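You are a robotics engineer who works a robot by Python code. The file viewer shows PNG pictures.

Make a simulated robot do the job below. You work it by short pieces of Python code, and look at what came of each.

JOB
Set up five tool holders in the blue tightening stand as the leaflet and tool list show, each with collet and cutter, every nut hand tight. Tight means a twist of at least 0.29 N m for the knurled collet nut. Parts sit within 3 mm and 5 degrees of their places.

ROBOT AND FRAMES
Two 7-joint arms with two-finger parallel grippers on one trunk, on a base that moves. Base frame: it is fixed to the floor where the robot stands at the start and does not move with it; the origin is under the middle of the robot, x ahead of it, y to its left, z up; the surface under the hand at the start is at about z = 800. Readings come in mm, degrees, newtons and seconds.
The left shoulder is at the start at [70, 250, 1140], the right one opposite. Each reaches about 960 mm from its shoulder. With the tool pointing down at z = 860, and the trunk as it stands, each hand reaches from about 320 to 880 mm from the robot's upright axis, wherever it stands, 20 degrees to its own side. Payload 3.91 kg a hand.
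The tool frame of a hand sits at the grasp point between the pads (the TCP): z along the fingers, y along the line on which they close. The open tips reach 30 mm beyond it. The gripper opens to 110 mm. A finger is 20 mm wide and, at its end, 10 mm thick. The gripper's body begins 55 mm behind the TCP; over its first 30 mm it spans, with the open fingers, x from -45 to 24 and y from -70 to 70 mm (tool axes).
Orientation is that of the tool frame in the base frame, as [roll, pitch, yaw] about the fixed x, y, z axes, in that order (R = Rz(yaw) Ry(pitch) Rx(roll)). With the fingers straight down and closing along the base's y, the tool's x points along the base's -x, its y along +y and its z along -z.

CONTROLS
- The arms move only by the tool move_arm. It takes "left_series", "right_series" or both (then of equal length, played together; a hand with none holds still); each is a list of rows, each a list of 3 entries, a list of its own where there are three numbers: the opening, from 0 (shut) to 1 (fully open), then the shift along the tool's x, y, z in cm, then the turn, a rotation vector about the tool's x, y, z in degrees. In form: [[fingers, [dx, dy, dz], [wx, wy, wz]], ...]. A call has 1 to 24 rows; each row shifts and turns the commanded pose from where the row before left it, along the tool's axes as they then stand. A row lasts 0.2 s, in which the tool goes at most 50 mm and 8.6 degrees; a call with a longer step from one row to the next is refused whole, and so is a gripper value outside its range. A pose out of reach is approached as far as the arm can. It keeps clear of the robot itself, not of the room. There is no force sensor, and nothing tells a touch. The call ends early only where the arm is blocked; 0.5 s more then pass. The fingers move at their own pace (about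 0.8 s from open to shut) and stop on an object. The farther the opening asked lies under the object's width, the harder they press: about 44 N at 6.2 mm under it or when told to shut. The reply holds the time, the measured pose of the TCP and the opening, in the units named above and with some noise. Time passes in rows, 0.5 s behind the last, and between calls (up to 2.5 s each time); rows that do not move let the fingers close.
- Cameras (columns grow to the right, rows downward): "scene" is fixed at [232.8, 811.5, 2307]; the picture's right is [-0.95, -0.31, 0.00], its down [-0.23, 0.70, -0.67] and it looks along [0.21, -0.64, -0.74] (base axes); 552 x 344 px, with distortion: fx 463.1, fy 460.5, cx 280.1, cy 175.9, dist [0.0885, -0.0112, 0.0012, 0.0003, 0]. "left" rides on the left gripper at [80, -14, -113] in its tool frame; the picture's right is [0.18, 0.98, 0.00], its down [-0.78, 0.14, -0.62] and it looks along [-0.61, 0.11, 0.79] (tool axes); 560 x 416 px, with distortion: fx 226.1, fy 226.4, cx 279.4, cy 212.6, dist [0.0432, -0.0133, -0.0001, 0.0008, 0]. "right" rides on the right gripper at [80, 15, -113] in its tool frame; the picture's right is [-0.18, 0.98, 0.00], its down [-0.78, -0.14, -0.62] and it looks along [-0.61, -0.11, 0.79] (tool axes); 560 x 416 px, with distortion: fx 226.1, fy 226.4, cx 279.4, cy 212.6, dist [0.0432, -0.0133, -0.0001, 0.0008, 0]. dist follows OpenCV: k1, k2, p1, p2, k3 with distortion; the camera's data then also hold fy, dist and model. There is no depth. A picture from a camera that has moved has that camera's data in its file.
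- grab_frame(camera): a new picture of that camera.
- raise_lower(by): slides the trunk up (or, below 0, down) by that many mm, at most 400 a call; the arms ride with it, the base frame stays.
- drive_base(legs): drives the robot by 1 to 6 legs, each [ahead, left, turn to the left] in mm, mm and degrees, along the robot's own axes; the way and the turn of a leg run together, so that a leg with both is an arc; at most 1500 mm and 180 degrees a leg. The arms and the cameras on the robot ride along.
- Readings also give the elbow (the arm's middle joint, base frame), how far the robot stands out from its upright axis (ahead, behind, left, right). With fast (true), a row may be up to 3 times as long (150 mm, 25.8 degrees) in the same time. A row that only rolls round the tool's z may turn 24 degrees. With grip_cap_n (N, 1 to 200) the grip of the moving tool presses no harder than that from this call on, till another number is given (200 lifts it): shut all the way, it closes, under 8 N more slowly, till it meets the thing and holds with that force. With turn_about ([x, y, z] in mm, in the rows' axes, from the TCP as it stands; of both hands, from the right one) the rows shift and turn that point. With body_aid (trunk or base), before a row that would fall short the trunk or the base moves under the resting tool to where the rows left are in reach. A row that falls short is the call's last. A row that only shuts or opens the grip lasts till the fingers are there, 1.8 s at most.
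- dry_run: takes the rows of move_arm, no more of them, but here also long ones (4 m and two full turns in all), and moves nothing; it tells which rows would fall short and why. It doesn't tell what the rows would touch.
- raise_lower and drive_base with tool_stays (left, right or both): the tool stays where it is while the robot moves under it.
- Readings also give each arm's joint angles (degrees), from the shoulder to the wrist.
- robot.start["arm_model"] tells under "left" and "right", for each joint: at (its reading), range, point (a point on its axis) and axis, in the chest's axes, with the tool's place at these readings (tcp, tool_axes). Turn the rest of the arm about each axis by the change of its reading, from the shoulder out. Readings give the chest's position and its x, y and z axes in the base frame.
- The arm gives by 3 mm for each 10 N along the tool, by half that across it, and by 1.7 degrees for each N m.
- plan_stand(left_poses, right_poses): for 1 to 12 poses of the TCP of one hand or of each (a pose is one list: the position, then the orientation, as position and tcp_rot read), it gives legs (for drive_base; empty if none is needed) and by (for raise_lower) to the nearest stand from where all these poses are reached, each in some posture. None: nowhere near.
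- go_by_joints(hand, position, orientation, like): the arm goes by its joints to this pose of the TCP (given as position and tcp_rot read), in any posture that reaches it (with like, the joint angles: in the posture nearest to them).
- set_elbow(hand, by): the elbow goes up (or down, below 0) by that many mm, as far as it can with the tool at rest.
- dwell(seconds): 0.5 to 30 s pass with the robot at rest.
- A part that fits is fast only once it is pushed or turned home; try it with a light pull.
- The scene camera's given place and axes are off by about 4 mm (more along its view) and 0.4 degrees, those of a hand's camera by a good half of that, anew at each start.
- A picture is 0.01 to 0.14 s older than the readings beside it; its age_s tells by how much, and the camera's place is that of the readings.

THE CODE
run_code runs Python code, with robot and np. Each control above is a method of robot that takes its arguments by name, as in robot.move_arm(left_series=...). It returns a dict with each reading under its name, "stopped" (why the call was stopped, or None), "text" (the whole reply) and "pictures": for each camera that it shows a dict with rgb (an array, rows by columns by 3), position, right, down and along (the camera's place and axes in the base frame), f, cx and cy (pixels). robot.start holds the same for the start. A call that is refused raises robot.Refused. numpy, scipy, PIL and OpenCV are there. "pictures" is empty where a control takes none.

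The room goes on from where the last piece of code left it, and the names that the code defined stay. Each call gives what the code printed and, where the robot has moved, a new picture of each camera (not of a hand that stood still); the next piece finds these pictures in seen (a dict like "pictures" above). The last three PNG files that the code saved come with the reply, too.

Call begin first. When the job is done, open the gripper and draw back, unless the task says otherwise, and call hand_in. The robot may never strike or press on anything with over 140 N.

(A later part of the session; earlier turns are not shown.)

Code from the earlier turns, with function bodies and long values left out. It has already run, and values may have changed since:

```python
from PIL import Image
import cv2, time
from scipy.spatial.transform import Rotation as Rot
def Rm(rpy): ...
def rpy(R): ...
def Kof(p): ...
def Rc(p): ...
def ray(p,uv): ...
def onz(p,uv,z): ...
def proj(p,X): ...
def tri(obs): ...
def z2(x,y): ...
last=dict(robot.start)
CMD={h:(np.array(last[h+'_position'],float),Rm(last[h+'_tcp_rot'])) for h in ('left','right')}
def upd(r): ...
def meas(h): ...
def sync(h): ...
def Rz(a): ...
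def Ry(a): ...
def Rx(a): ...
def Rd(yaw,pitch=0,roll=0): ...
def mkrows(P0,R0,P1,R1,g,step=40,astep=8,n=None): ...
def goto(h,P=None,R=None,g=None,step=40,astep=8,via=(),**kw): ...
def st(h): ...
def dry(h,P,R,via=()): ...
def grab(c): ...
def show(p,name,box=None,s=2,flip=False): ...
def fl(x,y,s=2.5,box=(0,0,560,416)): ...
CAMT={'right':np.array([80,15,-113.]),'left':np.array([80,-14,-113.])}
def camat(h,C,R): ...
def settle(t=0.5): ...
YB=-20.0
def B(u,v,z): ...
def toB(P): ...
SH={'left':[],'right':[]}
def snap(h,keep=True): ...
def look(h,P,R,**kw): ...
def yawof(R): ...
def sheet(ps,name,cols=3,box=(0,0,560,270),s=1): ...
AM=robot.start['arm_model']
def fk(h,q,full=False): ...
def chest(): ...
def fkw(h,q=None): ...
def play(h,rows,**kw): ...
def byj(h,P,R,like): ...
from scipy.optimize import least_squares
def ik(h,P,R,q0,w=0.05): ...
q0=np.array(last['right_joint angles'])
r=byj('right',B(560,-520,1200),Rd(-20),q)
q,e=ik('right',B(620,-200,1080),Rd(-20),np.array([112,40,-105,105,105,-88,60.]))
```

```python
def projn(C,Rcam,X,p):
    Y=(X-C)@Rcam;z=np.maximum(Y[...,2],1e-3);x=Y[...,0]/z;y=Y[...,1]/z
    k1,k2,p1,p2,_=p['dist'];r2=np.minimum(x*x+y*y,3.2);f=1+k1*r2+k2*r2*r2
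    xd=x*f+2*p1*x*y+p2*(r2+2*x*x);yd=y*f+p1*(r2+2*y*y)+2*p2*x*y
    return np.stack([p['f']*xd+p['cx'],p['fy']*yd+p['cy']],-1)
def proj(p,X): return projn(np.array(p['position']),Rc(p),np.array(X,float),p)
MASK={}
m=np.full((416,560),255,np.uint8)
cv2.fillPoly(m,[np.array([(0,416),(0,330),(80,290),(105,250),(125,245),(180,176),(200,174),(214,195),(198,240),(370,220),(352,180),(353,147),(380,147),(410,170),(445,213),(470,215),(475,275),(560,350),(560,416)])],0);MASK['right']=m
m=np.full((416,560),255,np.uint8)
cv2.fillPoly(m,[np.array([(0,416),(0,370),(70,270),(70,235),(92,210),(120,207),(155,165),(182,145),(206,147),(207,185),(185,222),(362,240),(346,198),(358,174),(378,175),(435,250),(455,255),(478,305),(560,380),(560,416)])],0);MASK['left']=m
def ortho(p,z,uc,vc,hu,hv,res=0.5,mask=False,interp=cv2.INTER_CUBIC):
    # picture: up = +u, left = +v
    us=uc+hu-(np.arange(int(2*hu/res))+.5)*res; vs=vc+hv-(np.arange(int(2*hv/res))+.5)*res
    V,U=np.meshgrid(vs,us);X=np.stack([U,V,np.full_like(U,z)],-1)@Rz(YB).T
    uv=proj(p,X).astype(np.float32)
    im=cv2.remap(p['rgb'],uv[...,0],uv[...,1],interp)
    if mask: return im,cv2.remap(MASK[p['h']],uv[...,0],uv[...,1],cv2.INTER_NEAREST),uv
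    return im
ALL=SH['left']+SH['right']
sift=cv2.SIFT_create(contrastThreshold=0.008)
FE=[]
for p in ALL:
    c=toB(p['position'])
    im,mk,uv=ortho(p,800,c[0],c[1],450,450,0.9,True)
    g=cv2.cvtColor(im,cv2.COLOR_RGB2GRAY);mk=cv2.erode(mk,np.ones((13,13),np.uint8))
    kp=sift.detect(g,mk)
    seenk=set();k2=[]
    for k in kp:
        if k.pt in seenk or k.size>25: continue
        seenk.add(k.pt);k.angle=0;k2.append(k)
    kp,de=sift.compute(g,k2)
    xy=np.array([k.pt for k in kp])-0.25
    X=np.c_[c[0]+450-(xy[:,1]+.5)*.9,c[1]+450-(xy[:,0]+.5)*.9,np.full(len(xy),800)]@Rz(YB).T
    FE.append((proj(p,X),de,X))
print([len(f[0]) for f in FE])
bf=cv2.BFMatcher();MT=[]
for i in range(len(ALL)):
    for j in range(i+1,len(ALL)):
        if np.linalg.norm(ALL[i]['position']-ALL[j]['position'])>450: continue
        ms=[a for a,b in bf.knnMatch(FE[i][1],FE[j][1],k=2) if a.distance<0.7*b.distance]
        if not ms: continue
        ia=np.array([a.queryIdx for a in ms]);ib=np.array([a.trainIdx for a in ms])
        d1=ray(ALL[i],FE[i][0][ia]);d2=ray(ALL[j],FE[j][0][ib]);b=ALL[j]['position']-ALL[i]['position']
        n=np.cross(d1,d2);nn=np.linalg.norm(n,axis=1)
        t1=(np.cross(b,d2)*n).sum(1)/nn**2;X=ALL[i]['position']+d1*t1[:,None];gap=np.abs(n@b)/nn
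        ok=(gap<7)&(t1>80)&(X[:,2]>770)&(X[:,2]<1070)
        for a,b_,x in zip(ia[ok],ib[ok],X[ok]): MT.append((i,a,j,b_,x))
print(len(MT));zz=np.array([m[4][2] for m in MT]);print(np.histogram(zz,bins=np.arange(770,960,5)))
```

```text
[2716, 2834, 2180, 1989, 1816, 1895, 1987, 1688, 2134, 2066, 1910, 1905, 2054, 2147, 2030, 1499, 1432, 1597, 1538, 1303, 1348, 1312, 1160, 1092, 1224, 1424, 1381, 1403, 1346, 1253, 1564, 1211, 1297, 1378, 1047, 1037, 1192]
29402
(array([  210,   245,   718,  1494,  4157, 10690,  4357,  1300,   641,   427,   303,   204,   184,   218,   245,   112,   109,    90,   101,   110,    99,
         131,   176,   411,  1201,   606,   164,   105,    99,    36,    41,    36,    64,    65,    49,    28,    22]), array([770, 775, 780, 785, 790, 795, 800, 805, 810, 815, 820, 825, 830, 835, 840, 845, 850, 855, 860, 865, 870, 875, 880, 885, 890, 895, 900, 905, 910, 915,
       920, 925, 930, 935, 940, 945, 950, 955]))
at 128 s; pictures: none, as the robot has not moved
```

```python
import scipy.sparse as sp, scipy.sparse.linalg as spl
par={}
def find(a):
    while par.setdefault(a,a)!=a:
        par[a]=par[par[a]];a=par[a]
    return a
for i,a,j,b,x in MT: par[find((i,a))]=find((j,b))
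TR={}
for k in list(par): TR.setdefault(find(k),[]).append(k)
TR=[t for t in TR.values() if len(t)>=3 and len({i for i,a in t})==len(t)]
X0=[];oc=[];op=[];ouv=[]
for t in TR:
    X,rs=tri([(ALL[i],FE[i][0][a]) for i,a in t])
    if np.abs(rs).max()>6 or not 770<X[2]<1080: continue
    for i,a in t: oc.append(i);op.append(len(X0));ouv.append(FE[i][0][a])
    X0.append(X)
X0=np.array(X0);oc=np.array(oc);op=np.array(op);ouv=np.array(ouv);print(len(X0),len(oc),np.bincount(oc))
p0=ALL[0]
def pj(C,Rr,X):
    Y=np.einsum('ni,nij->nj',X-C,Rr);return projn(np.zeros(3),np.eye(3),Y,p0)
def BA(C,Rr,X,C0,R0,iters=12,sp_=3.0,sr_=0.5):
    n=len(C);m=len(X);no=len(oc)
    for it in range(iters):
        f0=pj(C[oc],Rr[oc],X[op]);r=f0-ouv;e=np.linalg.norm(r,axis=1)
        sc_=max(0.3,2.0*0.6**it);w=1/np.sqrt(1+(e/sc_)**2)/0.25
        JX=np.stack([(pj(C[oc],Rr[oc],X[op]+1e-3*np.eye(3)[k])-f0)/1e-3 for k in range(3)],-1)
        JR=np.stack([(pj(C[oc],Rot.from_rotvec(1e-3*np.eye(3)[k],degrees=True).as_matrix()@Rr[oc],X[op])-f0)/1e-3 for k in range(3)],-1)
        Jv=np.concatenate([-JX,JR,JX],-1)*w[:,None,None]
        cols=np.concatenate([6*oc[:,None]+np.arange(6),6*n+3*op[:,None]+np.arange(3)],1)
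        J=sp.csr_matrix((Jv.ravel(),(np.repeat(np.arange(2*no),9),np.repeat(cols,2,0).ravel())),shape=(2*no,6*n+3*m))
        H=(J.T@J).tocsr();g=J.T@(r*w[:,None]).ravel()
        pw=np.tile([1/sp_**2]*3+[1/sr_**2]*3,n);pr=np.c_[C-C0,Rot.from_matrix(Rr@R0.transpose(0,2,1)).as_rotvec(degrees=True)].ravel()
        A=H[:6*n,:6*n].toarray()+np.diag(pw);ga=g[:6*n]+pw*pr
        Hp=np.zeros((m,3,3));Jp=Jv[:,:,6:];np.add.at(Hp,op,np.einsum('nki,nkj->nij',Jp,Jp));Hi=sp.block_diag(list(np.linalg.inv(Hp+1e-4*np.eye(3)))).tocsr()
        Bm=H[:6*n,6*n:];BH=Bm@Hi
        dc=np.linalg.solve(A-(BH@Bm.T).toarray(),-(ga-BH@g[6*n:]));dx=Hi@(-g[6*n:]-Bm.T@dc)
        dc=dc.reshape(n,6);C=C+dc[:,:3];Rr=Rot.from_rotvec(dc[:,3:],degrees=True).as_matrix()@Rr;X=X+dx.reshape(m,3)
    print('median err',np.median(e))
    return C,Rr,X
C0=np.array([p['position'] for p in ALL]);R0=np.array([Rc(p) for p in ALL])
C1,R1,X1=BA(C0,R0,X0,C0,R0)
for i,p in enumerate(ALL):
    print(i,p['h'][0],round(yawof(p['R'])),'d_cam(tool)',(C1[i]-C0[i])@p['R'],'rel cmd',(C1[i]-p['cmd'][0])@p['cmd'][1],'rel read',(C1[i]-p['P'])@p['R'],'rot',Rot.from_matrix(R1[i]@R0[i].T).as_rotvec(degrees=True)@p['R'])
```

```text
2833 13675 [554 766 656 519 360 506 345 388 654 454 493 488 463 456 253 391 205 337 358 422 353 418 221 200 281 252 192 283 331 205 487 229 360 305 126 151 213]
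median err 0.175183368852174
0 l -20 d_cam(tool) [ 0.12 -1.05 -0.28] rel cmd [  78.98  -14.81 -114.28] rel read [  77.65  -15.08 -114.05] rot [-0.15  0.04 -0.02]
1 l -20 d_cam(tool) [-1.51 -1.51 -1.08] rel cmd [  81.27  -11.9  -114.29] rel read [  78.8   -15.01 -113.56] rot [-0.17  0.08  0.03]
2 l -20 d_cam(tool) [ 0.56 -0.7   0.28] rel cmd [  81.08  -14.55 -114.51] rel read [  77.71  -14.96 -113.39] rot [-0.13 -0.01 -0.11]
3 l -20 d_cam(tool) [-0.27 -1.49 -0.15] rel cmd [  79.27  -14.89 -113.95] rel read [  78.71  -15.99 -113.83] rot [-0.16 -0.03 -0.11]
4 l -65 d_cam(tool) [ 0.28 -1.8  -0.72] rel cmd [  79.3   -13.84 -113.71] rel read [  79.08  -14.38 -113.65] rot [-0.23  0.03 -0.03]
5 l 25 d_cam(tool) [-1.5  -1.73 -0.02] rel cmd [  78.17  -15.64 -113.93] rel read [  79.09  -16.08 -114.57] rot [-0.16 -0.01 -0.09]
6 l 70 d_cam(tool) [-0.97  0.08 -0.13] rel cmd [  78.97  -16.44 -112.73] rel read [  79.79  -16.7  -112.7 ] rot [-0.2   0.01  0.05]
7 l 115 d_cam(tool) [-2.33 -0.56 -0.78] rel cmd [  77.56  -16.32 -114.58] rel read [  79.01  -14.67 -113.66] rot [-0.1   0.09 -0.05]
8 l 160 d_cam(tool) [-2.23 -0.23 -0.88] rel cmd [  79.52  -14.66 -113.38] rel read [  79.4   -15.21 -112.34] rot [-0.23  0.05 -0.1 ]
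9 l 160 d_cam(tool) [-2.3  -0.63  0.22] rel cmd [  76.68  -15.81 -113.69] rel read [  79.06  -15.73 -113.64] rot [-0.1   0.   -0.04]
10 l 160 d_cam(tool) [-3.25  1.07  0.85] rel cmd [  78.97  -15.51 -111.55] rel read [  79.31  -15.57 -114.04] rot [-0.08  0.03 -0.02]
11 l 115 d_cam(tool) [-1.49 -1.4  -1.2 ] rel cmd [  80.22  -18.48 -113.01] rel read [  78.22  -16.53 -114.05] rot [-0.19  0.03 -0.13]
12 l 70 d_cam(tool) [-1.89 -1.06 -1.08] rel cmd [  77.97  -16.41 -113.08] rel read [  78.89  -17.   -114.11] rot [-0.11 -0.18 -0.02]
13 l 20 d_cam(tool) [ 0.24 -0.49 -0.08] rel cmd [  78.12  -13.6  -115.08] rel read [  77.82  -16.19 -114.02] rot [-0.19 -0.09  0.03]
14 l -20 d_cam(tool) [-0.8  -1.85 -0.57] rel cmd [  77.92  -13.22 -115.27] rel read [  77.98  -15.35 -113.06] rot [-0.07 -0.09 -0.03]
15 r -20 d_cam(tool) [-1.91  0.66  0.4 ] rel cmd [  77.89   16.14 -114.11] rel read [  78.03   14.98 -112.42] rot [0.15 0.06 0.12]
16 r -20 d_cam(tool) [-0.57  0.18  1.06] rel cmd [  78.72   17.69 -113.64] rel read [  79.62   14.14 -112.71] rot [ 0.14 -0.09  0.08]
17 r -20 d_cam(tool) [-0.96  0.54  0.2 ] rel cmd [  78.83   16.57 -112.79] rel read [  77.62   15.06 -113.37] rot [0.18 0.09 0.06]
18 r -20 d_cam(tool) [-1.77  0.59  0.61] rel cmd [  74.7    15.88 -112.79] rel read [  78.13   14.17 -114.02] rot [ 0.18  0.18 -0.07]
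19 r -20 d_cam(tool) [-0.87  0.54  0.25] rel cmd [  80.28   13.7  -110.75] rel read [  78.73   14.45 -112.67] rot [0.12 0.21 0.05]
20 r -20 d_cam(tool) [ 0.03 -0.48 -0.31] rel cmd [  77.33   16.15 -114.51] rel read [  78.7    14.34 -113.73] rot [0.12 0.02 0.  ]
21 r -20 d_cam(tool) [-1.3   0.8  -0.13] rel cmd [  75.76   15.56 -112.43] rel read [  78.81   15.06 -112.58] rot [0.16 0.1  0.07]
22 r -20 d_cam(tool) [-1.54  1.87  0.13] rel cmd [  79.86   16.17 -116.56] rel read [  78.6    15.37 -112.61] rot [ 0.14  0.06 -0.01]
23 r -20 d_cam(tool) [-1.31  1.74 -1.27] rel cmd [  79.11   18.38 -113.26] rel read [  79.34   15.16 -114.81] rot [-0.04  0.13 -0.05]
24 r 25 d_cam(tool) [-1.02  2.25  1.76] rel cmd [  78.21   14.84 -114.43] rel read [  78.97   16.66 -113.33] rot [0.07 0.1  0.01]
25 r 70 d_cam(tool) [-2.16  2.02 -0.46] rel cmd [  77.29   12.85 -113.86] rel read [  78.36   15.47 -114.69] rot [0.05 0.23 0.01]
26 r 70 d_cam(tool) [-0.81  0.55 -0.06] rel cmd [  78.59   13.44 -113.86] rel read [  79.6    14.9  -112.89] rot [0.02 0.19 0.11]
27 r 25 d_cam(tool) [-1.3   0.53  0.69] rel cmd [  78.6    13.66 -113.12] rel read [  79.34   14.33 -113.55] rot [0.27 0.2  0.03]
28 r -65 d_cam(tool) [-1.98  0.07  0.1 ] rel cmd [  77.56   16.36 -113.6 ] rel read [  78.93   15.73 -112.92] rot [0.09 0.06 0.01]
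29 r -110 d_cam(tool) [-0.97  2.36 -0.61] rel cmd [  77.88   17.15 -113.3 ] rel read [  78.09   17.13 -112.62] rot [0.2  0.17 0.03]
30 r -20 d_cam(tool) [-3.46  0.99  0.78] rel cmd [  78.7    15.02 -113.81] rel read [  79.11   14.83 -112.98] rot [0.15 0.12 0.01]
31 r 115 d_cam(tool) [-1.44  2.28  0.27] rel cmd [  78.29   15.25 -114.04] rel read [  78.94   16.91 -114.3 ] rot [ 0.12  0.23 -0.03]
32 r 160 d_cam(tool) [-3.32  2.33 -0.04] rel cmd [  76.97   15.33 -115.35] rel read [  78.74   16.98 -114.03] rot [ 0.15  0.36 -0.02]
33 r 160 d_cam(tool) [-1.91  2.81  0.45] rel cmd [  77.22   20.25 -115.96] rel read [  78.79   18.49 -113.46] rot [0.22 0.22 0.05]
34 r 115 d_cam(tool) [0.59 3.92 0.77] rel cmd [  79.25   19.37 -113.25] rel read [  81.18   17.96 -112.66] rot [0.27 0.28 0.  ]
35 r 25 d_cam(tool) [-0.02  0.43  0.16] rel cmd [  81.71   14.4  -113.44] rel read [  81.01   14.78 -113.28] rot [0.27 0.03 0.04]
36 r -65 d_cam(tool) [-1.88 -0.13  0.93] rel cmd [  77.73   14.99 -112.98] rel read [  78.18   14.   -112.8 ] rot [ 0.04 -0.03 -0.03]
at 128 s; pictures: none, as the robot has not moved
```

```python
hs=np.array([p['h'] for p in ALL]);PP=np.array([p['P'] for p in ALL]);RR=np.array([p['R'] for p in ALL])
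def fitmount(C1,R1):
    def un(x):
        s=1+x[18]*1e-3;G=Rot.from_rotvec(x[15:18],degrees=True).as_matrix();c=C1.mean(0)
        Cg=(C1-c)@G.T*s+c+x[12:15];Rg=G@R1
        M={h:(CAMT[h]+x[6*k:6*k+3],Rot.from_rotvec(x[6*k+3:6*k+6],degrees=True).as_matrix()@RT0[h]) for k,h in enumerate(('left','right'))}
        Cp=np.array([PP[i]+RR[i]@M[h][0] for i,h in enumerate(hs)]);Rp=np.array([RR[i]@M[h][1] for i,h in enumerate(hs)])
        return Cg,Rg,M,Cp,Rp,(G,s,c,x[12:15])
    def f(x):
        Cg,Rg,M,Cp,Rp,_=un(x)
        return np.r_[(Cg-Cp).ravel()/0.5,Rot.from_matrix(Rg@Rp.transpose(0,2,1)).as_rotvec(degrees=True).ravel()/0.1,x[[2,8]]/1.5]
    s=least_squares(f,np.zeros(19));print(s.x);return un(s.x)
RT0={h:Rot.from_matrix(np.array([p['R'].T@Rc(p) for p in SH[h]])).mean().as_matrix() for h in SH}
for it in range(2):
    Cg,Rg,MOUNT,Cp,Rp,(G,s,c,t)=fitmount(C1,R1)
    C1,R1,X1=BA(Cg,Rg,(X1-c)@G.T*s+c+t,Cp,Rp,iters=8,sp_=0.6,sr_=0.12)
print({h:MOUNT[h][0] for h in MOUNT})
for i,p in enumerate(ALL):
    print(i,p['h'][0],round(yawof(p['R'])),toB(p['P']).round(),'dpos',toB(C1[i]-Cp[i]),'rot',toB(Rot.from_matrix(R1[i]@Rp[i].T).as_rotvec(degrees=True)))
XB=toB(X1);t_=XB[(np.abs(XB[:,2]-798)<4)&(XB[:,0]<900)]
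A=np.c_[np.ones(len(t_)),t_[:,0]-650,t_[:,1]];co=np.linalg.lstsq(A,t_[:,2],rcond=None)[0];print(co*[1,1000,1000],np.median(np.abs(A@co-t_[:,2])))
```

```text
[-1.41 -1.47  0.04 -0.16  0.01 -0.09 -1.38  0.96  0.17  0.14  0.16 -0.03  0.02  0.75 -0.55  0.    0.05  0.05 -3.39]
median err 0.18078296523795612
[-1.42 -1.47  0.01 -0.16  0.01 -0.08 -1.44  1.04  0.12  0.15  0.17 -0.01  0.02  0.02  0.04 -0.    0.   -0.01 -0.1 ]
median err 0.18072683709129303
{'left': array([  78.58,  -15.47, -112.99]), 'right': array([  78.56,   16.04, -112.88])}
0 l -20 [ 759.   20. 1080.] dpos [0.33 0.6  0.27] rot [-0.04 -0.02 -0.04]
1 l -20 [ 698.  123. 1061.] dpos [-0.49  0.33 -0.1 ] rot [-0.05  0.07  0.09]
2 l -20 [ 637.  100. 1041.] dpos [ 0.68  0.43 -0.17] rot [-0.04  0.01  0.07]
3 l -20 [ 600.    1. 1020.] dpos [-0.05 -0.24  0.43] rot [-0.02  0.04  0.09]
4 l -65 [ 640.  101. 1040.] dpos [0.22 0.77 0.1 ] rot [ 0.01 -0.01 -0.08]
5 l 25 [ 651.   61. 1039.] dpos [-0.15 -0.48  1.02] rot [0.04 0.09 0.01]
6 l 70 [ 649.   61. 1060.] dpos [ 0.74 -0.68 -0.86] rot [0.05 0.1  0.  ]
7 l 115 [ 660.   82. 1041.] dpos [-0.75 -0.57 -0.01] rot [ 0.09 -0.07  0.03]
8 l 160 [ 680.   80. 1041.] dpos [ 0.03 -0.21 -1.37] rot [ 0.03 -0.14 -0.03]
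9 l 160 [ 737.  160. 1050.] dpos [-0.49  0.06 -0.2 ] rot [ 0.03 -0.1  -0.05]
10 l 160 [ 619.  -20. 1018.] dpos [0.17 0.41 0.5 ] rot [-0.07 -0.   -0.06]
11 l 115 [ 703.  200. 1059.] dpos [-0.34  0.73  0.21] rot [-0.08  0.06 -0.06]
12 l 70 [ 719.  201. 1059.] dpos [ 0.72 -0.34  0.37] rot [ 0.06  0.04 -0.03]
13 l 20 [ 778.  221. 1050.] dpos [ 0.39 -0.2   0.31] rot [ 0.1  -0.24  0.06]
14 l -20 [ 790.  152. 1032.] dpos [ 0.01 -0.06 -0.55] rot [-0.01 -0.03 -0.03]
15 r -20 [ 640. -499. 1062.] dpos [ 0.72  0.81 -0.9 ] rot [0.   0.07 0.  ]
16 r -20 [ 760. -517. 1041.] dpos [ 0.01  0.1  -0.29] rot [ 0.   -0.16 -0.01]
17 r -20 [ 769. -329. 1029.] dpos [ 0.51  0.36 -0.01] rot [ 0.05  0.01 -0.02]
18 r -20 [ 743. -219. 1009.] dpos [ 0.04 -0.87  0.68] rot [-0.17  0.05 -0.02]
19 r -20 [ 588. -231. 1018.] dpos [ 0.12 -0.68 -0.47] rot [-0.12  0.08  0.01]
20 r -20 [ 601. -478. 1051.] dpos [0.24 0.17 0.5 ] rot [ 0.04 -0.04  0.15]
21 r -20 [ 593. -229. 1020.] dpos [ 0.06 -0.08 -0.56] rot [ 0.03 -0.05 -0.07]
22 r -20 [ 588.  -59. 1024.] dpos [ 0.14 -0.3  -0.64] rot [ 0.01 -0.03 -0.05]
23 r -20 [ 600.   83. 1018.] dpos [-0.7  -0.97  1.47] rot [ 0.04 -0.02 -0.04]
24 r 25 [ 622.  -41. 1031.] dpos [-0.68  0.69  0.  ] rot [ 0.01  0.01 -0.07]
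25 r 70 [ 642. -129. 1039.] dpos [-0.15  0.93  0.89] rot [-0.14  0.18 -0.09]
26 r 70 [ 681. -259. 1031.] dpos [ 0.38  0.38 -0.62] rot [-0.12  0.2  -0.13]
27 r 25 [ 701. -259. 1030.] dpos [ 0.38 -0.4   0.15] rot [-0.04  0.01 -0.  ]
28 r -65 [ 721. -261. 1031.] dpos [-0.48  0.75 -0.28] rot [-0.11 -0.03  0.08]
29 r -110 [ 650. -230. 1031.] dpos [ 0.61  0.27 -0.77] rot [0.   0.07 0.03]
30 r -20 [ 620. -200. 1081.] dpos [-0.25 -0.35 -0.41] rot [-0.    0.    0.09]
31 r 115 [ 640. -119. 1030.] dpos [-0.57 -0.03  0.87] rot [ 0.04 -0.05  0.08]
32 r 160 [ 638. -199. 1031.] dpos [-0.07  0.12  0.56] rot [ 0.08 -0.03  0.01]
33 r 160 [ 718. -332. 1033.] dpos [-0.26 -0.76 -0.04] rot [-0.01 -0.04 -0.02]
34 r 115 [ 657. -520. 1000.] dpos [ 0.06 -0.52 -0.35] rot [ 0.07 -0.04  0.07]
35 r 25 [ 640. -560.  980.] dpos [-0.39 -0.17  0.37] rot [-0.03 -0.   -0.05]
36 r -65 [ 701. -520.  980.] dpos [-0.73 -0.02 -0.12] rot [ 0.01 -0.14  0.02]
[798.62   0.52  -0.83] 0.4083451138092187
at 128 s; pictures: none, as the robot has not moved
```

```python
def setpose(p,C,R):
    p['position']=np.array(C);p['right'],p['down'],p['along']=R.T
for i,p in enumerate(ALL): p['raw']=(p['position'].copy(),Rc(p));setpose(p,C1[i],R1[i])
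s_=XB[(XB[:,0]>515)&(XB[:,0]<615)&(XB[:,2]>880)&(XB[:,2]<905)];print(np.histogram(s_[:,2],bins=np.arange(886,905,1)))
from PIL import ImageDraw
def grid(im,uc,vc,hu,hv,res,stepg=20):
    I=Image.fromarray(im);d=ImageDraw.Draw(I)
    for u in np.arange(np.ceil((uc-hu)/stepg)*stepg,uc+hu,stepg):
        y=(uc+hu-u)/res;d.line([(0,y),(8,y)],fill=(255,0,0));d.text((10,y-5),str(int(u)),fill=(255,0,0))
    for v in np.arange(np.ceil((vc-hv)/stepg)*stepg,vc+hv,stepg):
        x=(vc+hv-v)/res;d.line([(x,0),(x,8)],fill=(255,0,0));d.text((x-8,10),str(int(v)),fill=(255,0,0))
    return np.array(I)
def comp(ps,z,uc,vc,hu,hv,res):
    ims=[]
    for p in ps:
        im,mk,_=ortho(p,z,uc,vc,hu,hv,res,True);im=im.astype(np.float32);im[mk==0]=np.nan;ims.append(im)
    import warnings
    with warnings.catch_warnings():
        warnings.simplefilter('ignore');return np.nan_to_num(np.nanmedian(ims,0)).astype(np.uint8)
a=grid(comp([ALL[i] for i in(3,4,19,21,22,23,24,25,26,29,30)],892,565,-80,70,270,1/3),565,-80,70,270,1/3)
b=grid(comp([ALL[i] for i in(0,1,6,7,9,11,12,13,14)],950,800,170,70,270,1/3),800,170,70,270,1/3)
c=grid(comp([ALL[i] for i in(15,16,17,18,26,27,28,29,33)],835,750,-350,110,270,1/3),750,-350,110,270,1/3)
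Image.fromarray(np.vstack([a,b,c])).save('a.png')
```

```text
(array([ 1,  0,  1,  2,  4,  1,  7, 17, 79,  4,  1,  1,  6,  4,  6,  1,  1,  2]), array([886, 887, 888, 889, 890, 891, 892, 893, 894, 895, 896, 897, 898, 899, 900, 901, 902, 903, 904]))
at 128 s; pictures: a.png
```

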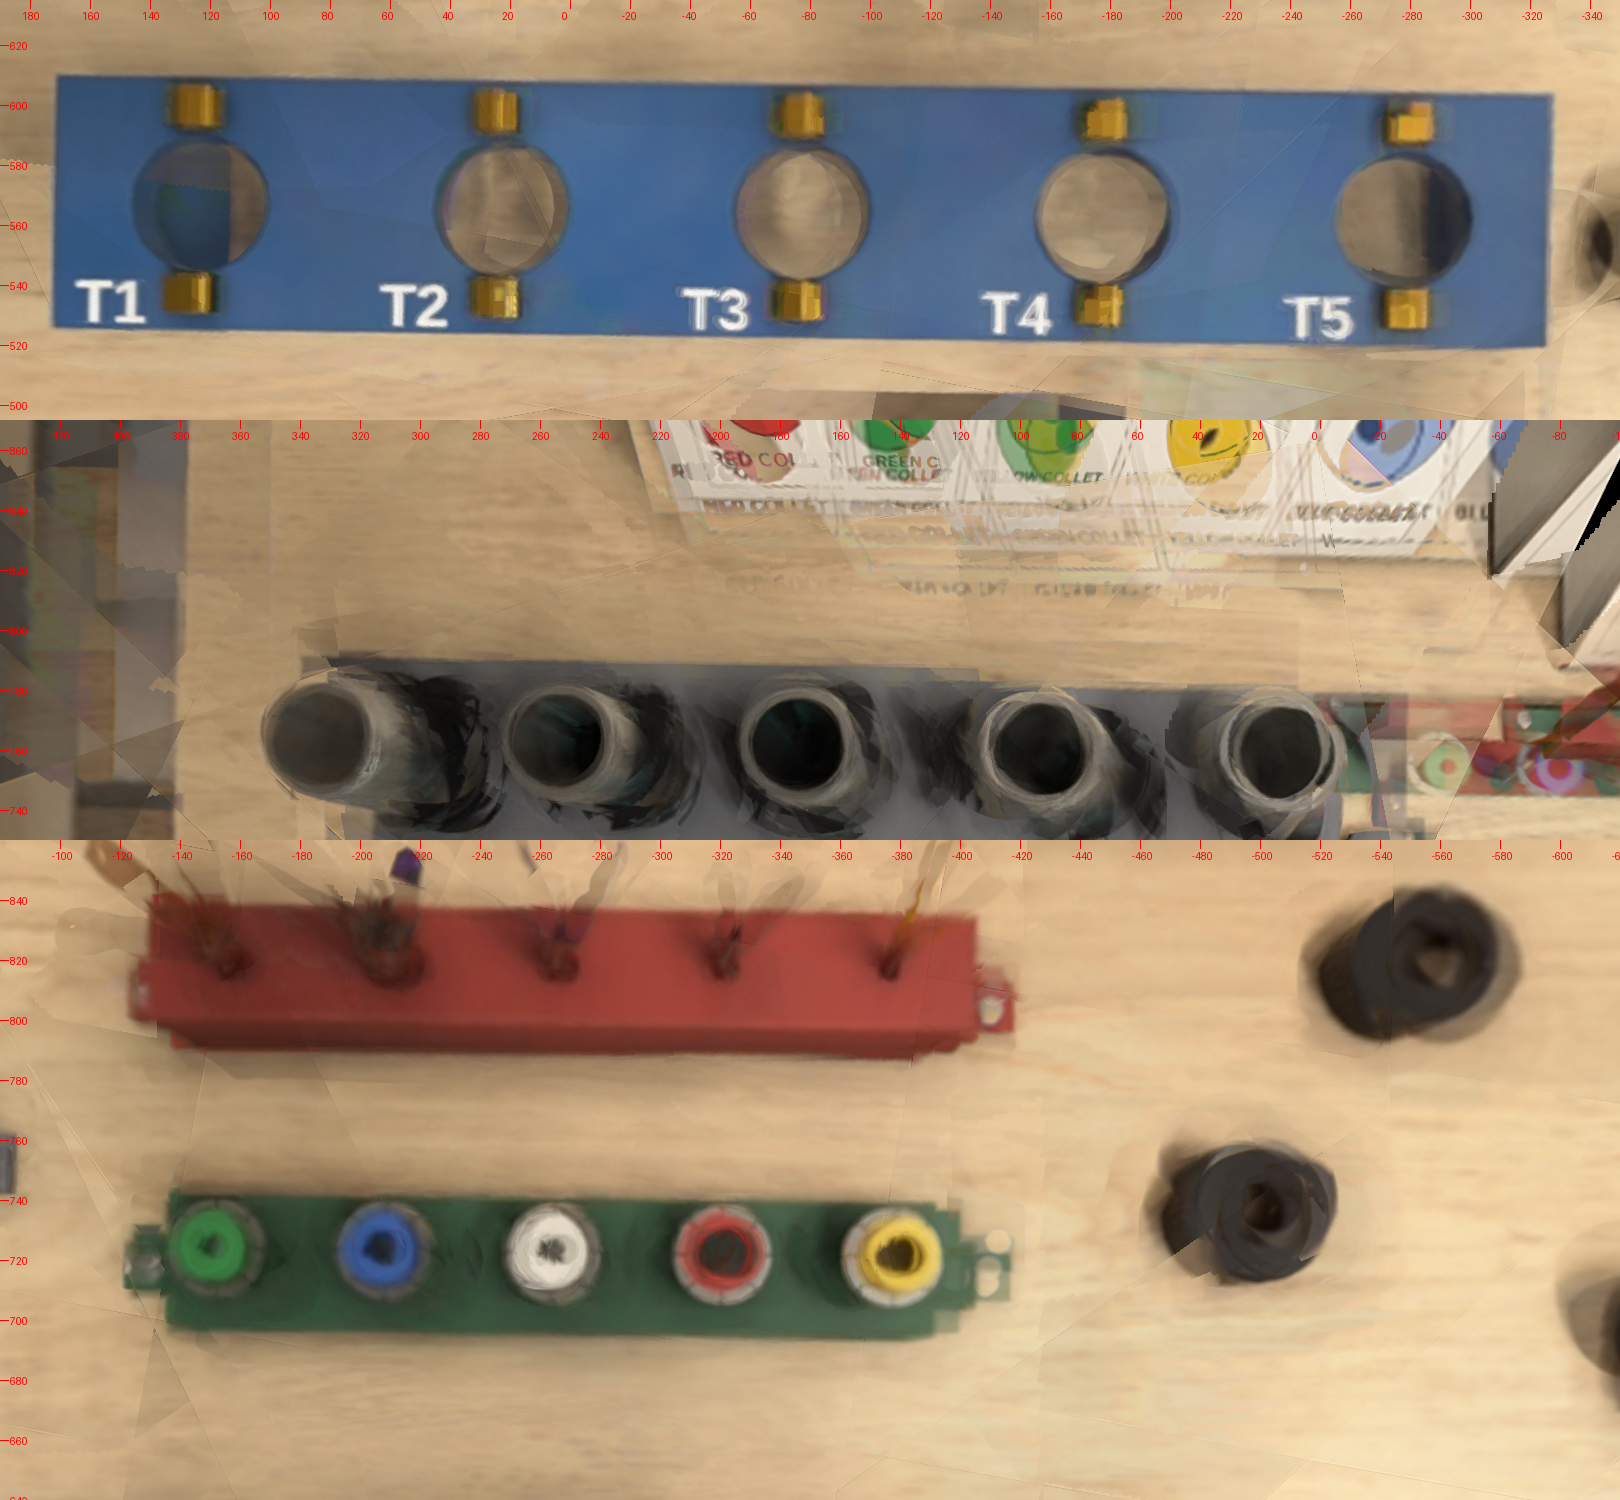

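```python
from scipy.ndimage import map_coordinates, gaussian_filter1d
def edges(p,c,r,win=2.5,sign=0,n=48,mask=None,minstr=4,chan=None,ang=None):
    th=np.linspace(0,2*np.pi,n,endpoint=False) if ang is None else np.radians(ang)
    rs=np.arange(-win-1,win+1.01,0.1)+r
    X=np.stack([c[0]+np.outer(np.cos(th),rs),c[1]+np.outer(np.sin(th),rs),np.full((len(th),len(rs)),c[2])],-1)@Rz(YB).T
    uv=proj(p,X);mk=MASK[p['h']] if mask is None else mask
    ok=(map_coordinates(mk,[uv[...,1],uv[...,0]],order=0,cval=0)>0).all(1)&(uv[...,1].min(1)>2)&(uv[...,0].min(1)>2)&(uv[...,0].max(1)<557)
    if ok.sum()==0: return np.zeros((0,2))
    im=p['rgb'].astype(np.float32)
    if chan is not None: im=(im@np.array(chan,np.float32))[...,None]
    prof=np.stack([map_coordinates(im[...,k],[uv[...,1],uv[...,0]],order=3,mode='nearest') for k in range(im.shape[2])],-1)
    g=gaussian_filter1d(prof,3,axis=1,order=1)*10
    s=np.linalg.norm(g,axis=2)/np.sqrt(g.shape[2]) if sign==0 else sign*g.mean(2)
    s=s[:,10:-10];k=s.argmax(1);ok&=(k>0)&(k<s.shape[1]-1)&(s.max(1)>minstr)
    return uv[np.arange(len(th)),k+10][ok]
def circ(ps,c,r,win=2.5,sign=0,fixz=False,fixr=False,it=3,**kw):
    c=np.array(c,float)
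    for k in range(it):
        O=[];Dd=[];nv=0
        for p in ps:
            e=edges(p,c,r,win if k==0 else min(win,1.5),sign,**kw)
            if len(e)<8: continue
            d=toB(ray(p,e));Dd.append(d);O.append(np.tile(toB(p['position']),(len(d),1)));nv+=1
        if not O: return None
        O=np.vstack(O);Dd=np.vstack(Dd)
        def f(x):
            z=c[2] if fixz else x[2];rr=r if fixr else x[3]
            Q=O+Dd*((z-O[:,2])/Dd[:,2])[:,None];return np.hypot(Q[:,0]-x[0],Q[:,1]-x[1])-rr
        s=least_squares(f,np.r_[c,r],loss='cauchy',f_scale=0.3)
        c=np.array([s.x[0],s.x[1],c[2] if fixz else s.x[2]]);r=r if fixr else s.x[3]
    return np.r_[c,r,np.median(np.abs(s.fun)),nv,len(O)]
def near(ps,c,d=330): return [p for p in ps if np.linalg.norm(toB(p['position'])-c)<d]
HOLE=[]
for c in [(567,123),(565.8,23),(564.5,-77),(563.2,-177),(562,-277)]:
    c=np.r_[c,894.3];x=circ(near(ALL,c),c,22.3);print('hole',x);HOLE.append(x[:3])
for c in [(766,330),(765,251),(763,172),(762,92),(760,13)]:
    c=np.r_[c,945.];print('holder in',circ(near(ALL,c,260),c,16,win=3,sign=1,it=5))
for c in [(725.5,-154),(724.5,-209),(724,-265),(723,-320),(722,-376)]:
    c=np.r_[c,837.];print('collet',circ(near(ALL,c,380),c,12,win=2,it=5))
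```

```text
hole [567.05 122.6  893.75  22.55   0.21  12.   463.  ]
hole [565.57  22.6  893.6   22.68   0.2   10.   390.  ]
hole [564.32 -77.48 893.64  22.69   0.2   13.   489.  ]
hole [ 563.03 -177.49  893.83   22.56    0.21   11.    426.  ]
hole [ 561.58 -277.58  893.84   22.66    0.2     9.    330.  ]
holder in None
holder in [764.45 255.6  944.61  17.21   0.32   4.   163.  ]
holder in [762.92 175.36 943.71  15.97   0.1    7.   308.  ]
holder in [761.86  93.14 943.64  15.94   0.11   4.   173.  ]
holder in [760.77  11.17 944.01  15.95   0.11   3.   144.  ]
collet [ 725.25 -153.58  842.01   13.27    0.47   14.    487.  ]
collet [ 722.7  -209.03  842.59   11.81    0.3    13.    568.  ]
collet [ 721.76 -264.96  841.98   11.98    0.2    10.    429.  ]
collet [ 721.33 -320.62  839.75   12.29    0.24   11.    403.  ]
collet [ 720.37 -376.88  842.17   11.92    0.34    7.    264.  ]
at 128 s; pictures: none, as the robot has not moved
```

```python
# map of features for later relocalisation
MAPD=[];MAPI=[]
key={}
for i in range(len(ALL)):
    sel=np.where(oc==i)[0]
    for s_i in sel:
        a=np.argmin(np.abs(FE[i][0]-ouv[s_i]).sum(1));MAPD.append(FE[i][1][a]);MAPI.append(op[s_i])
MAPD=np.array(MAPD);MAPI=np.array(MAPI);MAPX=X1.copy()
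err=np.linalg.norm(pj(C1[oc],R1[oc],X1[op])-ouv,axis=1);gd=err<0.6;MAPD=MAPD[gd];MAPI=MAPI[gd]
def feats(p,mask=None):
    c=toB(p['position']);hh=min(450,(c[2]-800)*1.5+50)
    im,mk,uv=ortho(p,800,c[0],c[1],hh,hh,0.9,True)
    if mask is not None: mk=cv2.remap(mask,uv[...,0],uv[...,1],cv2.INTER_NEAREST)
    g=cv2.cvtColor(im,cv2.COLOR_RGB2GRAY);mk=cv2.erode(mk,np.ones((9,9),np.uint8))
    s_=set();k2=[]
    for k in sift.detect(g,mk):
        if k.pt in s_ or k.size>25: continue
        s_.add(k.pt);k.angle=0;k2.append(k)
    kp,de=sift.compute(g,k2);xy=np.array([k.pt for k in kp])-0.25
    X=np.c_[c[0]+hh-(xy[:,1]+.5)*.9,c[1]+hh-(xy[:,0]+.5)*.9,np.full(len(xy),800)]@Rz(YB).T
    return proj(p,X),de
from scipy.spatial import cKDTree
def reloc(p,verbose=True,mask=None):
    h=p['h'];C0_=p['P']+p['R']@MOUNT[h][0];R0_=p['R']@MOUNT[h][1];setpose(p,C0_,R0_)
    uv,de=feats(p,mask);pu=proj(p,MAPX[MAPI]);fr=((MAPX[MAPI]-C0_)@R0_[:,2])>50;pu[~fr]=-999
    T=cKDTree(pu);A=[];Xs=[]
    for k,nb in enumerate(T.query_ball_point(uv,3.0)):
        if not nb: continue
        d=np.linalg.norm(MAPD[nb]-de[k],axis=1);j=d.argmin()
        if d[j]<230: A.append(uv[k]);Xs.append(MAPX[MAPI[nb[j]]])
    p['nm']=len(A)
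    if len(A)>=12:
        A=np.array(A);Xs=np.array(Xs);x=np.zeros(6)
        def res(x): return projn(C0_+x[:3],Rot.from_rotvec(x[3:],degrees=True).as_matrix()@R0_,Xs,p)-A
        for sc_ in (1.5,0.7,0.35,0.3):
            w=1/np.sqrt(1+(np.linalg.norm(res(x),axis=1)/sc_)**2)/0.3
            x=least_squares(lambda x:np.r_[(res(x)*w[:,None]).ravel(),x[:3]/0.6,x[3:]/0.1],x).x
        setpose(p,C0_+x[:3],Rot.from_rotvec(x[3:],degrees=True).as_matrix()@R0_)
        if verbose: print('  reloc n',len(A),'d',toB(x[:3]),toB(x[3:]),'med',np.median(np.linalg.norm(res(x),axis=1)).round(2))
    elif verbose: print('  reloc: few',len(A))
    p['Rv']=Rc(p)@MOUNT[h][1].T;p['Pv']=p['position']-p['Rv']@MOUNT[h][0]
    return p
def snap(h,keep=False,rl=True,verbose=True):
    r=robot.grab_frame(camera=h);p=dict(r['pictures'][h])
    p['P'],p['R']=meas(h);p['h']=h;p['cmd']=CMD[h];p['w']=last[h+'_grip_width']
    if rl: reloc(p,verbose)
    else: setpose(p,p['P']+p['R']@MOUNT[h][0],p['R']@MOUNT[h][1])
    return p
R=Rd(-20,52)
P=camat('left',B(560,300,930),R);print(toB(P))
goto('left',P+[0,0,80],R);p1=look('left',P,R);st('left')
show(p1,'a.png',box=(0,0,560,260),s=3,flip=True)
```

```text
[698.3  314.   923.47]
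  reloc: few 2
left t 132.1 P [762.9  57.2 922.7] err [-0.68  0.97 -0.77] rerr [ 0.01  0.21 -0.18] w 110.1 q [94.7, 65.8, -112.1, 124.0, -153.1, 55.7, -96.5]
at 132 s; pictures: scene, left, a.png
```

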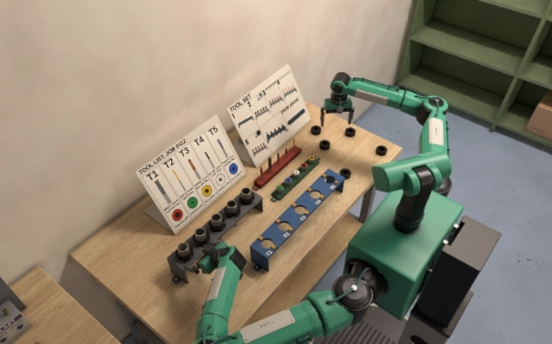

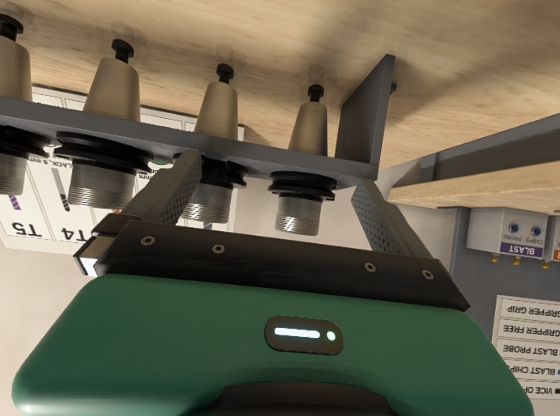

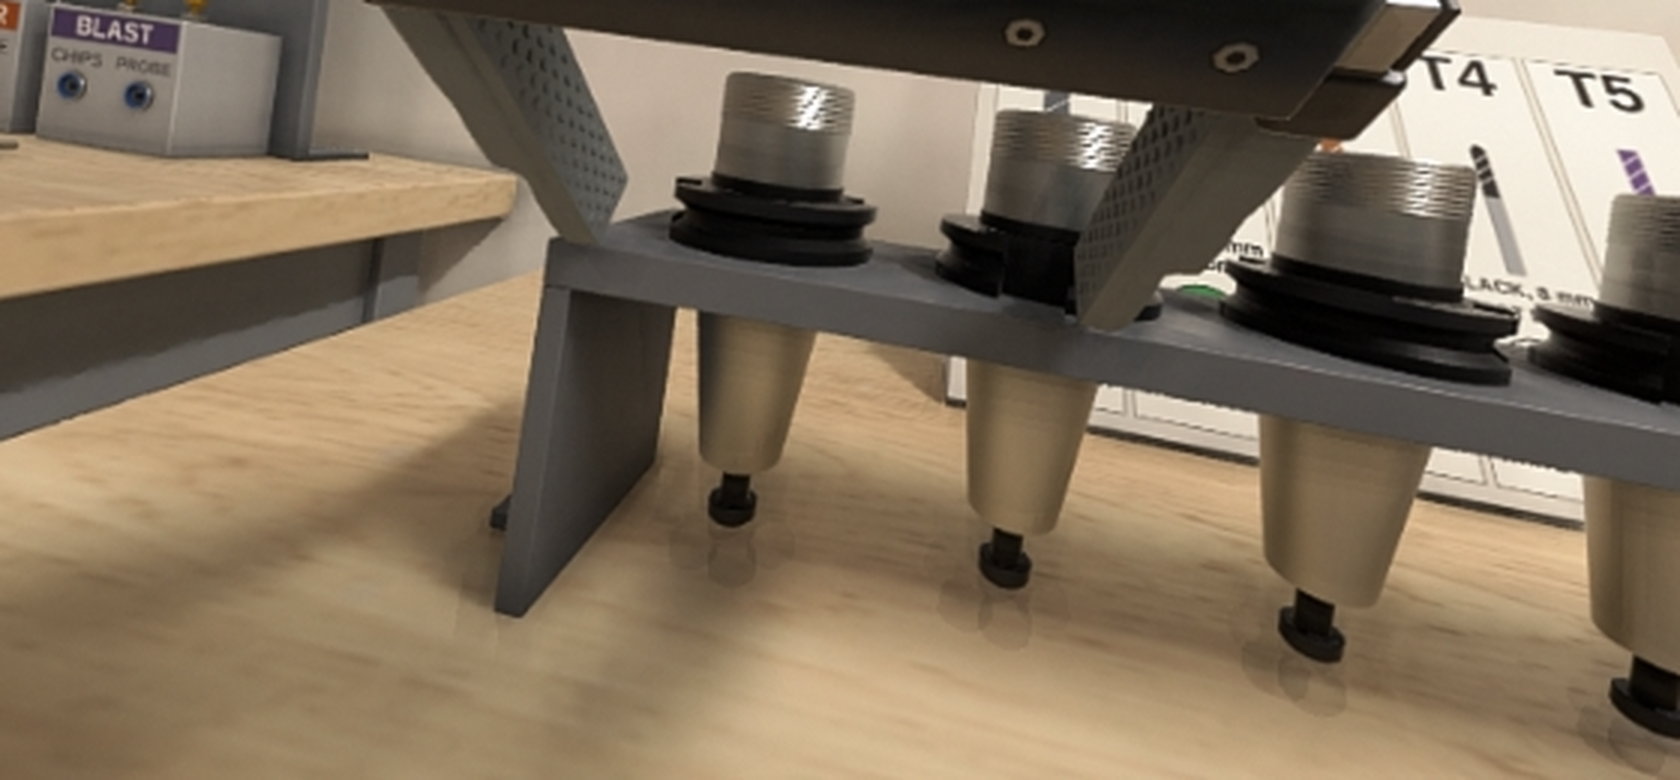

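```python
def vortho(p,c,hw,z0,z1,res=0.25,stepg=10):
    # vertical plane through bench point c=(u,v), facing the camera
    C=toB(p['position']);d=np.array(c[:2])-C[:2];d/=np.linalg.norm(d);e=np.array([d[1],-d[0]])
    s=-hw+(np.arange(int(2*hw/res))+.5)*res;zs=z1-(np.arange(int((z1-z0)/res))+.5)*res
    S_,Z=np.meshgrid(s,zs);X=np.stack([c[0]+e[0]*S_,c[1]+e[1]*S_,Z],-1)@Rz(YB).T
    uv=proj(p,X).astype(np.float32);I=Image.fromarray(cv2.remap(p['rgb'],uv[...,0],uv[...,1],cv2.INTER_CUBIC));dr=ImageDraw.Draw(I)
    for z in np.arange(np.ceil(z0/stepg)*stepg,z1,stepg):
        y=(z1-z)/res;dr.line([(0,y),(8,y)],fill=(255,0,0));dr.text((10,y-5),str(int(z)),fill=(255,0,0));dr.line([(hw/res-3,y),(hw/res+3,y)],fill=(255,0,0))
    for t in np.arange(-(hw//10)*10,hw,10):
        x=(t+hw)/res;dr.line([(x,0),(x,8)],fill=(255,0,0));dr.text((x-6,10),str(int(t)),fill=(255,0,0))
    return np.array(I)
HP=np.array([(765.3,339.4),(764.1,257.3),(763.0,175.3),(761.9,93.2),(760.8,11.2)])
Image.fromarray(np.hstack([vortho(p1,HP[0],45,790,960,0.2),vortho(p1,HP[2],45,790,960,0.2)])).save('a.png')
goto('left',CMD['left'][0]+[0,0,120],None)
V=[]
for k in (0,1,2,3,4):
    V.append(look('left',B(HP[k][0]+45,HP[k][1]+10,1010),Rd(-20)))
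st('left')
def gam(a,g=0.5): return (255*(a/255.)**g).astype(np.uint8)
Image.fromarray(np.hstack([grid(gam(ortho(V[k],910,*HP[k],40,40,0.25)),*HP[k],40,40,0.25) for k in range(5)])).save('b.png')
```

```text
reloc n 92 d [-0.63  0.35 -0.26] [-0.02  0.03  0.04] med 0.4
  reloc n 119 d [-0.53  1.18  0.03] [-0.02 -0.01  0.01] med 0.39
  reloc n 157 d [-0.3   0.26 -0.71] [ 0.09 -0.13  0.  ] med 0.43
  reloc n 162 d [ 0.28  1.03 -0.47] [ 0.03 -0.03  0.02] med 0.43
  reloc n 214 d [-0.06  0.01  0.96] [-0.09 -0.07  0.03] med 0.46
left t 142.6 P [ 764.  -254.3 1008.6] err [-0.46  1.38 -1.4 ] rerr [-0.09  0.03 -0.  ] w 110.1 q [102.4, 9.8, -102.0, 62.8, -74.7, 86.7, -128.8]
at 143 s; pictures: scene, left, a.png, b.png
```

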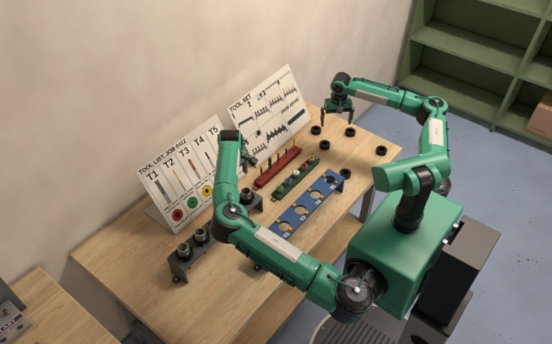

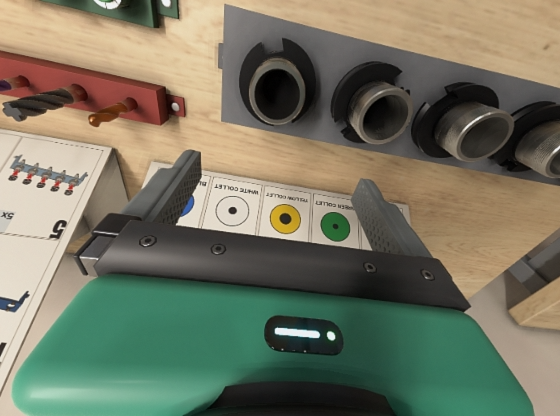

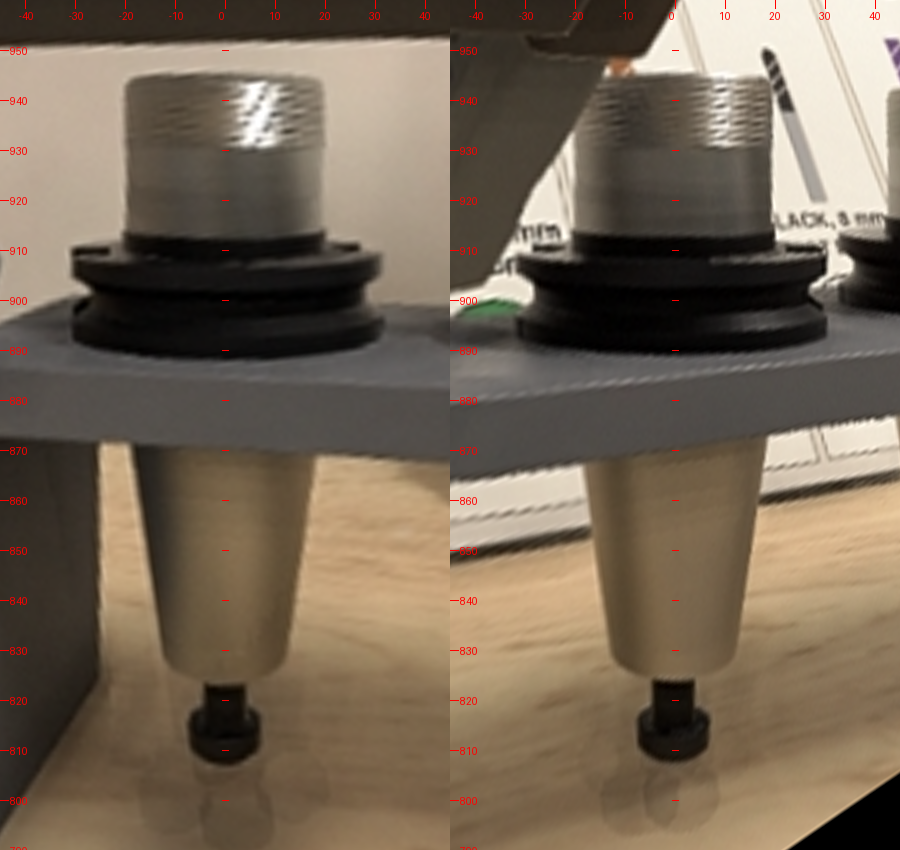

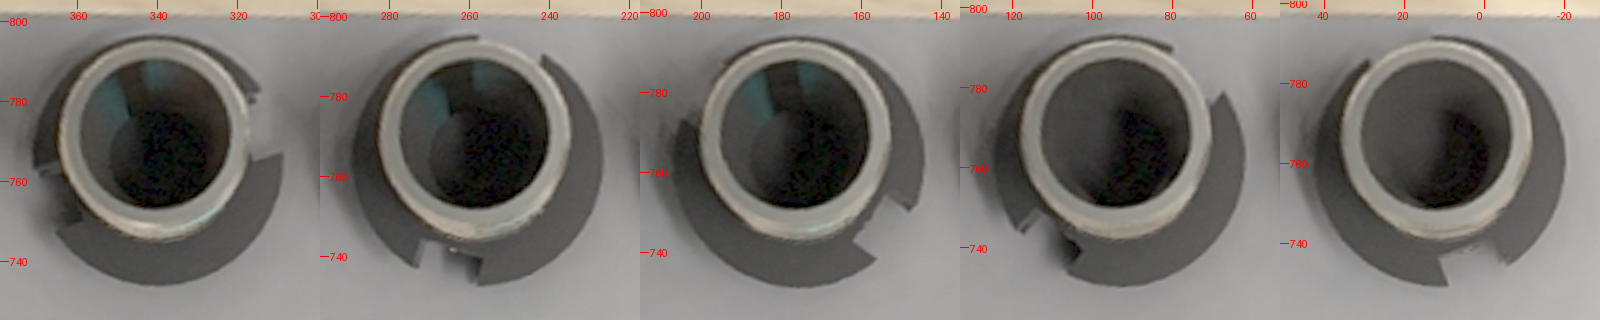

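```python
def slotang(p,c,z,phi0,Rf=31.4):
    # dark flange against lighter ground: score the four slot walls' outer parts
    g=p['rgb'].astype(np.float32).mean(2);g=np.sqrt(g)
    th=np.radians(np.arange(0,360,0.25));out=[]
    rs=np.linspace(27.5,30.3,6)
    X=np.stack([c[0]+np.outer(np.cos(th),rs),c[1]+np.outer(np.sin(th),rs),np.full((len(th),len(rs)),z)],-1)@Rz(YB).T
    uv=proj(p,X);pr=map_coordinates(g,[uv[...,1],uv[...,0]],order=3).mean(1)
    d=gaussian_filter1d(pr,4,order=1,mode='wrap')
    for base in (phi0,phi0+180):
        e=[]
        for s in(-1,1):
            idx=(np.arange(-28,29)+int(round((base+s*16.3)*4)));v=-s*d[idx%1440];k=v.argmax();e.append((idx[k]/4,v[k]*40))
        out.append([(e[0][0]+e[1][0])/2-(base-phi0),e[1][0]-e[0][0],e[0][1],e[1][1]])
    return np.array(out)
PH0=[-71.3,-15,52,-40,18.5]
for k in range(5):
    x=circ([V[k]],np.r_[HP[k],944],15.95,sign=1,fixz=True);x2=circ([V[k]],np.r_[HP[k],910],31.4,sign=1,fixz=True,minstr=2)
    print(k,x,x2);print(slotang(V[k],x2,910,PH0[k]))
def rerr(h,R): return Rot.from_matrix(meas(h)[1]@R.T).as_rotvec(degrees=True)
T=B(*HP[4],1000);Rt=Rd(-20+18.5)
goto('left',T,Rt,g=0.6);settle();st('left')
for i in range(4):
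    e=T-meas('left')[0];goto('left',CMD['left'][0]+e);settle();print('cmd-T',CMD['left'][0]-T,'meas-T',meas('left')[0]-T,rerr('left',Rt));p=snap('left',verbose=False);print('   vis',p['Pv']-T)
```

```text
0 [765.25 340.05 944.    15.98   0.03   1.    48.  ] [765.21 339.96 910.    31.41   0.08   1.    41.  ]
[[-73.25  28.     8.55   5.24]
 [-74.62  25.75   6.29   2.74]]
1 [764.06 257.97 944.    15.98   0.     1.    48.  ] [764.06 257.86 910.    31.43   0.09   1.    47.  ]
[[-16.25  32.     9.79   4.11]
 [-17.38  24.25   7.48   6.42]]
2 [762.53 175.66 944.    15.96   0.01   1.    48.  ] [762.55 175.65 910.    31.46   0.1    1.    45.  ]
[[56.12 28.25  1.21  5.69]
 [51.88 28.75 11.31 11.37]]
3 [761.8   93.38 944.    15.98   0.01   1.    48.  ] [761.74  93.34 910.    31.47   0.1    1.    44.  ]
[[-41.75  31.5   11.76   5.26]
 [-40.    25.5   10.63   2.53]]
4 [760.57  11.27 944.    16.     0.     1.    48.  ] [760.57  11.24 910.    31.41   0.09   1.    46.  ]
[[19.   33.    1.41  6.89]
 [17.5  29.5  10.68  5.33]]
left t 144.8 P [ 719.1 -245.8 1000.4] err [0.35 3.88 0.4 ] rerr [ 0.09 -0.2   0.1 ] w 66.2 q [104.3, 12.8, -104.3, 74.6, -73.9, 83.3, -102.6]
cmd-T [-0.35 -3.88 -0.4 ] meas-T [ 0.35 -1.12 -0.2 ] [ 0.09 -0.2   0.1 ]
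   vis [-0.1  -0.5  -0.69]
cmd-T [-0.7  -2.77 -0.2 ] meas-T [-0.45 -1.42 -0.8 ] [ 0.09 -0.2   0.  ]
   vis [-0.91 -0.27 -0.61]
cmd-T [-0.25 -1.35  0.6 ] meas-T [0.35 1.48 1.  ] [ 0.09 -0.2   0.  ]
   vis [0.39 1.37 0.49]
cmd-T [-0.6  -2.84 -0.4 ] meas-T [-0.45 -0.22 -1.3 ] [ 0.09 -0.2   0.  ]
   vis [-0.83 -0.78 -0.6 ]
at 149 s; pictures: scene, left
```

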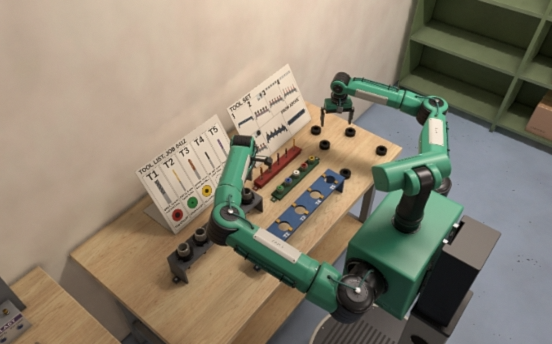

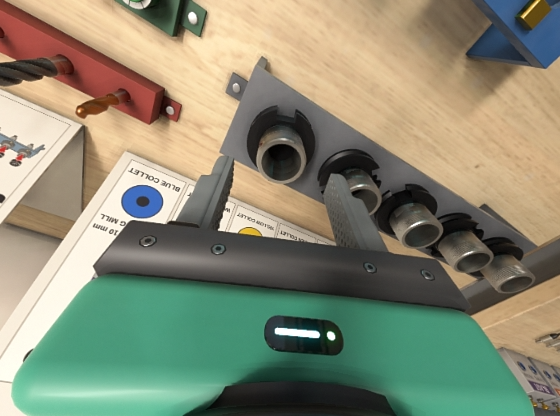

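```python
FULL=np.full((416,560),255,np.uint8)
def rel(h,d,**kw):   # shift in bench axes
    return goto(h,CMD[h][0]+B(*d),**kw)
def grip(h,w,n=1,**kw):
    return play(h,[[float(w)/110,[0,0,0],[0,0,0]]]*n,**kw)
def fixrot(h,Rt,Rnow=None):
    Rnow=meas(h)[1] if Rnow is None else Rnow
    return Rt@Rnow.T@CMD[h][1]
def servo(h,c,r,ztcp,Rt,off=(0,0),sign=1,tol=0.3,n=4,verbose=True,**kw):
    # bring TCP (+ tool-frame offset off) over circle c at TCP height ztcp
    for i in range(n):
        p=snap(h,verbose=False)
        x=circ([p],c,r,sign=sign,fixz=True,**kw)
        Pv=toB(p['Pv']);o=toB(Rt@np.r_[off,0])
        e=np.r_[x[:2]-o[:2],ztcp]-Pv
        re=Rot.from_matrix(Rt@p['Rv'].T).as_rotvec(degrees=True)
        if verbose: print('servo',x,'e',e,'re',toB(re),'nm',p['nm'])
        if np.hypot(*e[:2])<tol and abs(e[2])<1 and np.abs(re).max()<0.35: break
        if i<n-1 or np.hypot(*e[:2])>2*tol:
            goto(h,CMD[h][0]+B(*e),fixrot(h,Rt,p['Rv']) if np.abs(re).max()>0.25 else None);settle()
    return p,x
PH=[-72.0,-15.5,52,-40.5,18]
HP=np.array([(765.2,339.9),(764.05,257.8),(762.7,175.6),(761.8,93.3),(760.6,11.25)])
for k in range(5): dry('left',B(*HOLE[k][:2],946),Rd(-20.8),via=[(B(*HOLE[k][:2],1090),Rd(-20.8))])
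k=4;Rt=Rd(-20+PH[k])
rel('left',(0,0,-20));settle()
p,x=servo('left',np.r_[HP[k],944],16,980,Rt,mask=FULL)
rel('left',(0,0,-34),step=15);settle();st('left')
p=snap('left');print(toB(p['Pv']));show(p,'a.png',box=(140,60,420,280),s=3)
```

```text
every row is in reach
every row is in reach
every row is in reach
every row is in reach
every row is in reach
servo [760.79  11.24 944.    15.99   0.09   1.    48.  ] e [ 1.45  0.64 -0.7 ] re [-0.15  0.14 -0.54] nm 416
servo [760.53  11.17 944.    16.01   0.01   1.    48.  ] e [-0.67  0.56  0.78] re [ 0.08 -0.23 -0.02] nm 412
servo [760.73  11.2  944.    16.     0.05   1.    48.  ] e [-0.53 -0.23 -0.35] re [ 0.1  -0.28 -0.04] nm 416
servo [760.81  11.14 944.    16.     0.01   1.    48.  ] e [0.04 0.58 0.66] re [ 0.11  0.34 -0.04] nm 400
left t 154.9 P [ 718.4 -249.9  947. ] err [-0.31  1.8   1.66] rerr [-0.12 -0.18  0.18] w 66.2 q [100.2, 12.4, -105.7, 74.9, -77.1, 79.3, -102.2]
  reloc n 334 d [-0.3   0.44 -0.23] [-0.   -0.02 -0.06] med 0.43
[760.32  11.25 946.79]
at 155 s; pictures: scene, left, a.png
```

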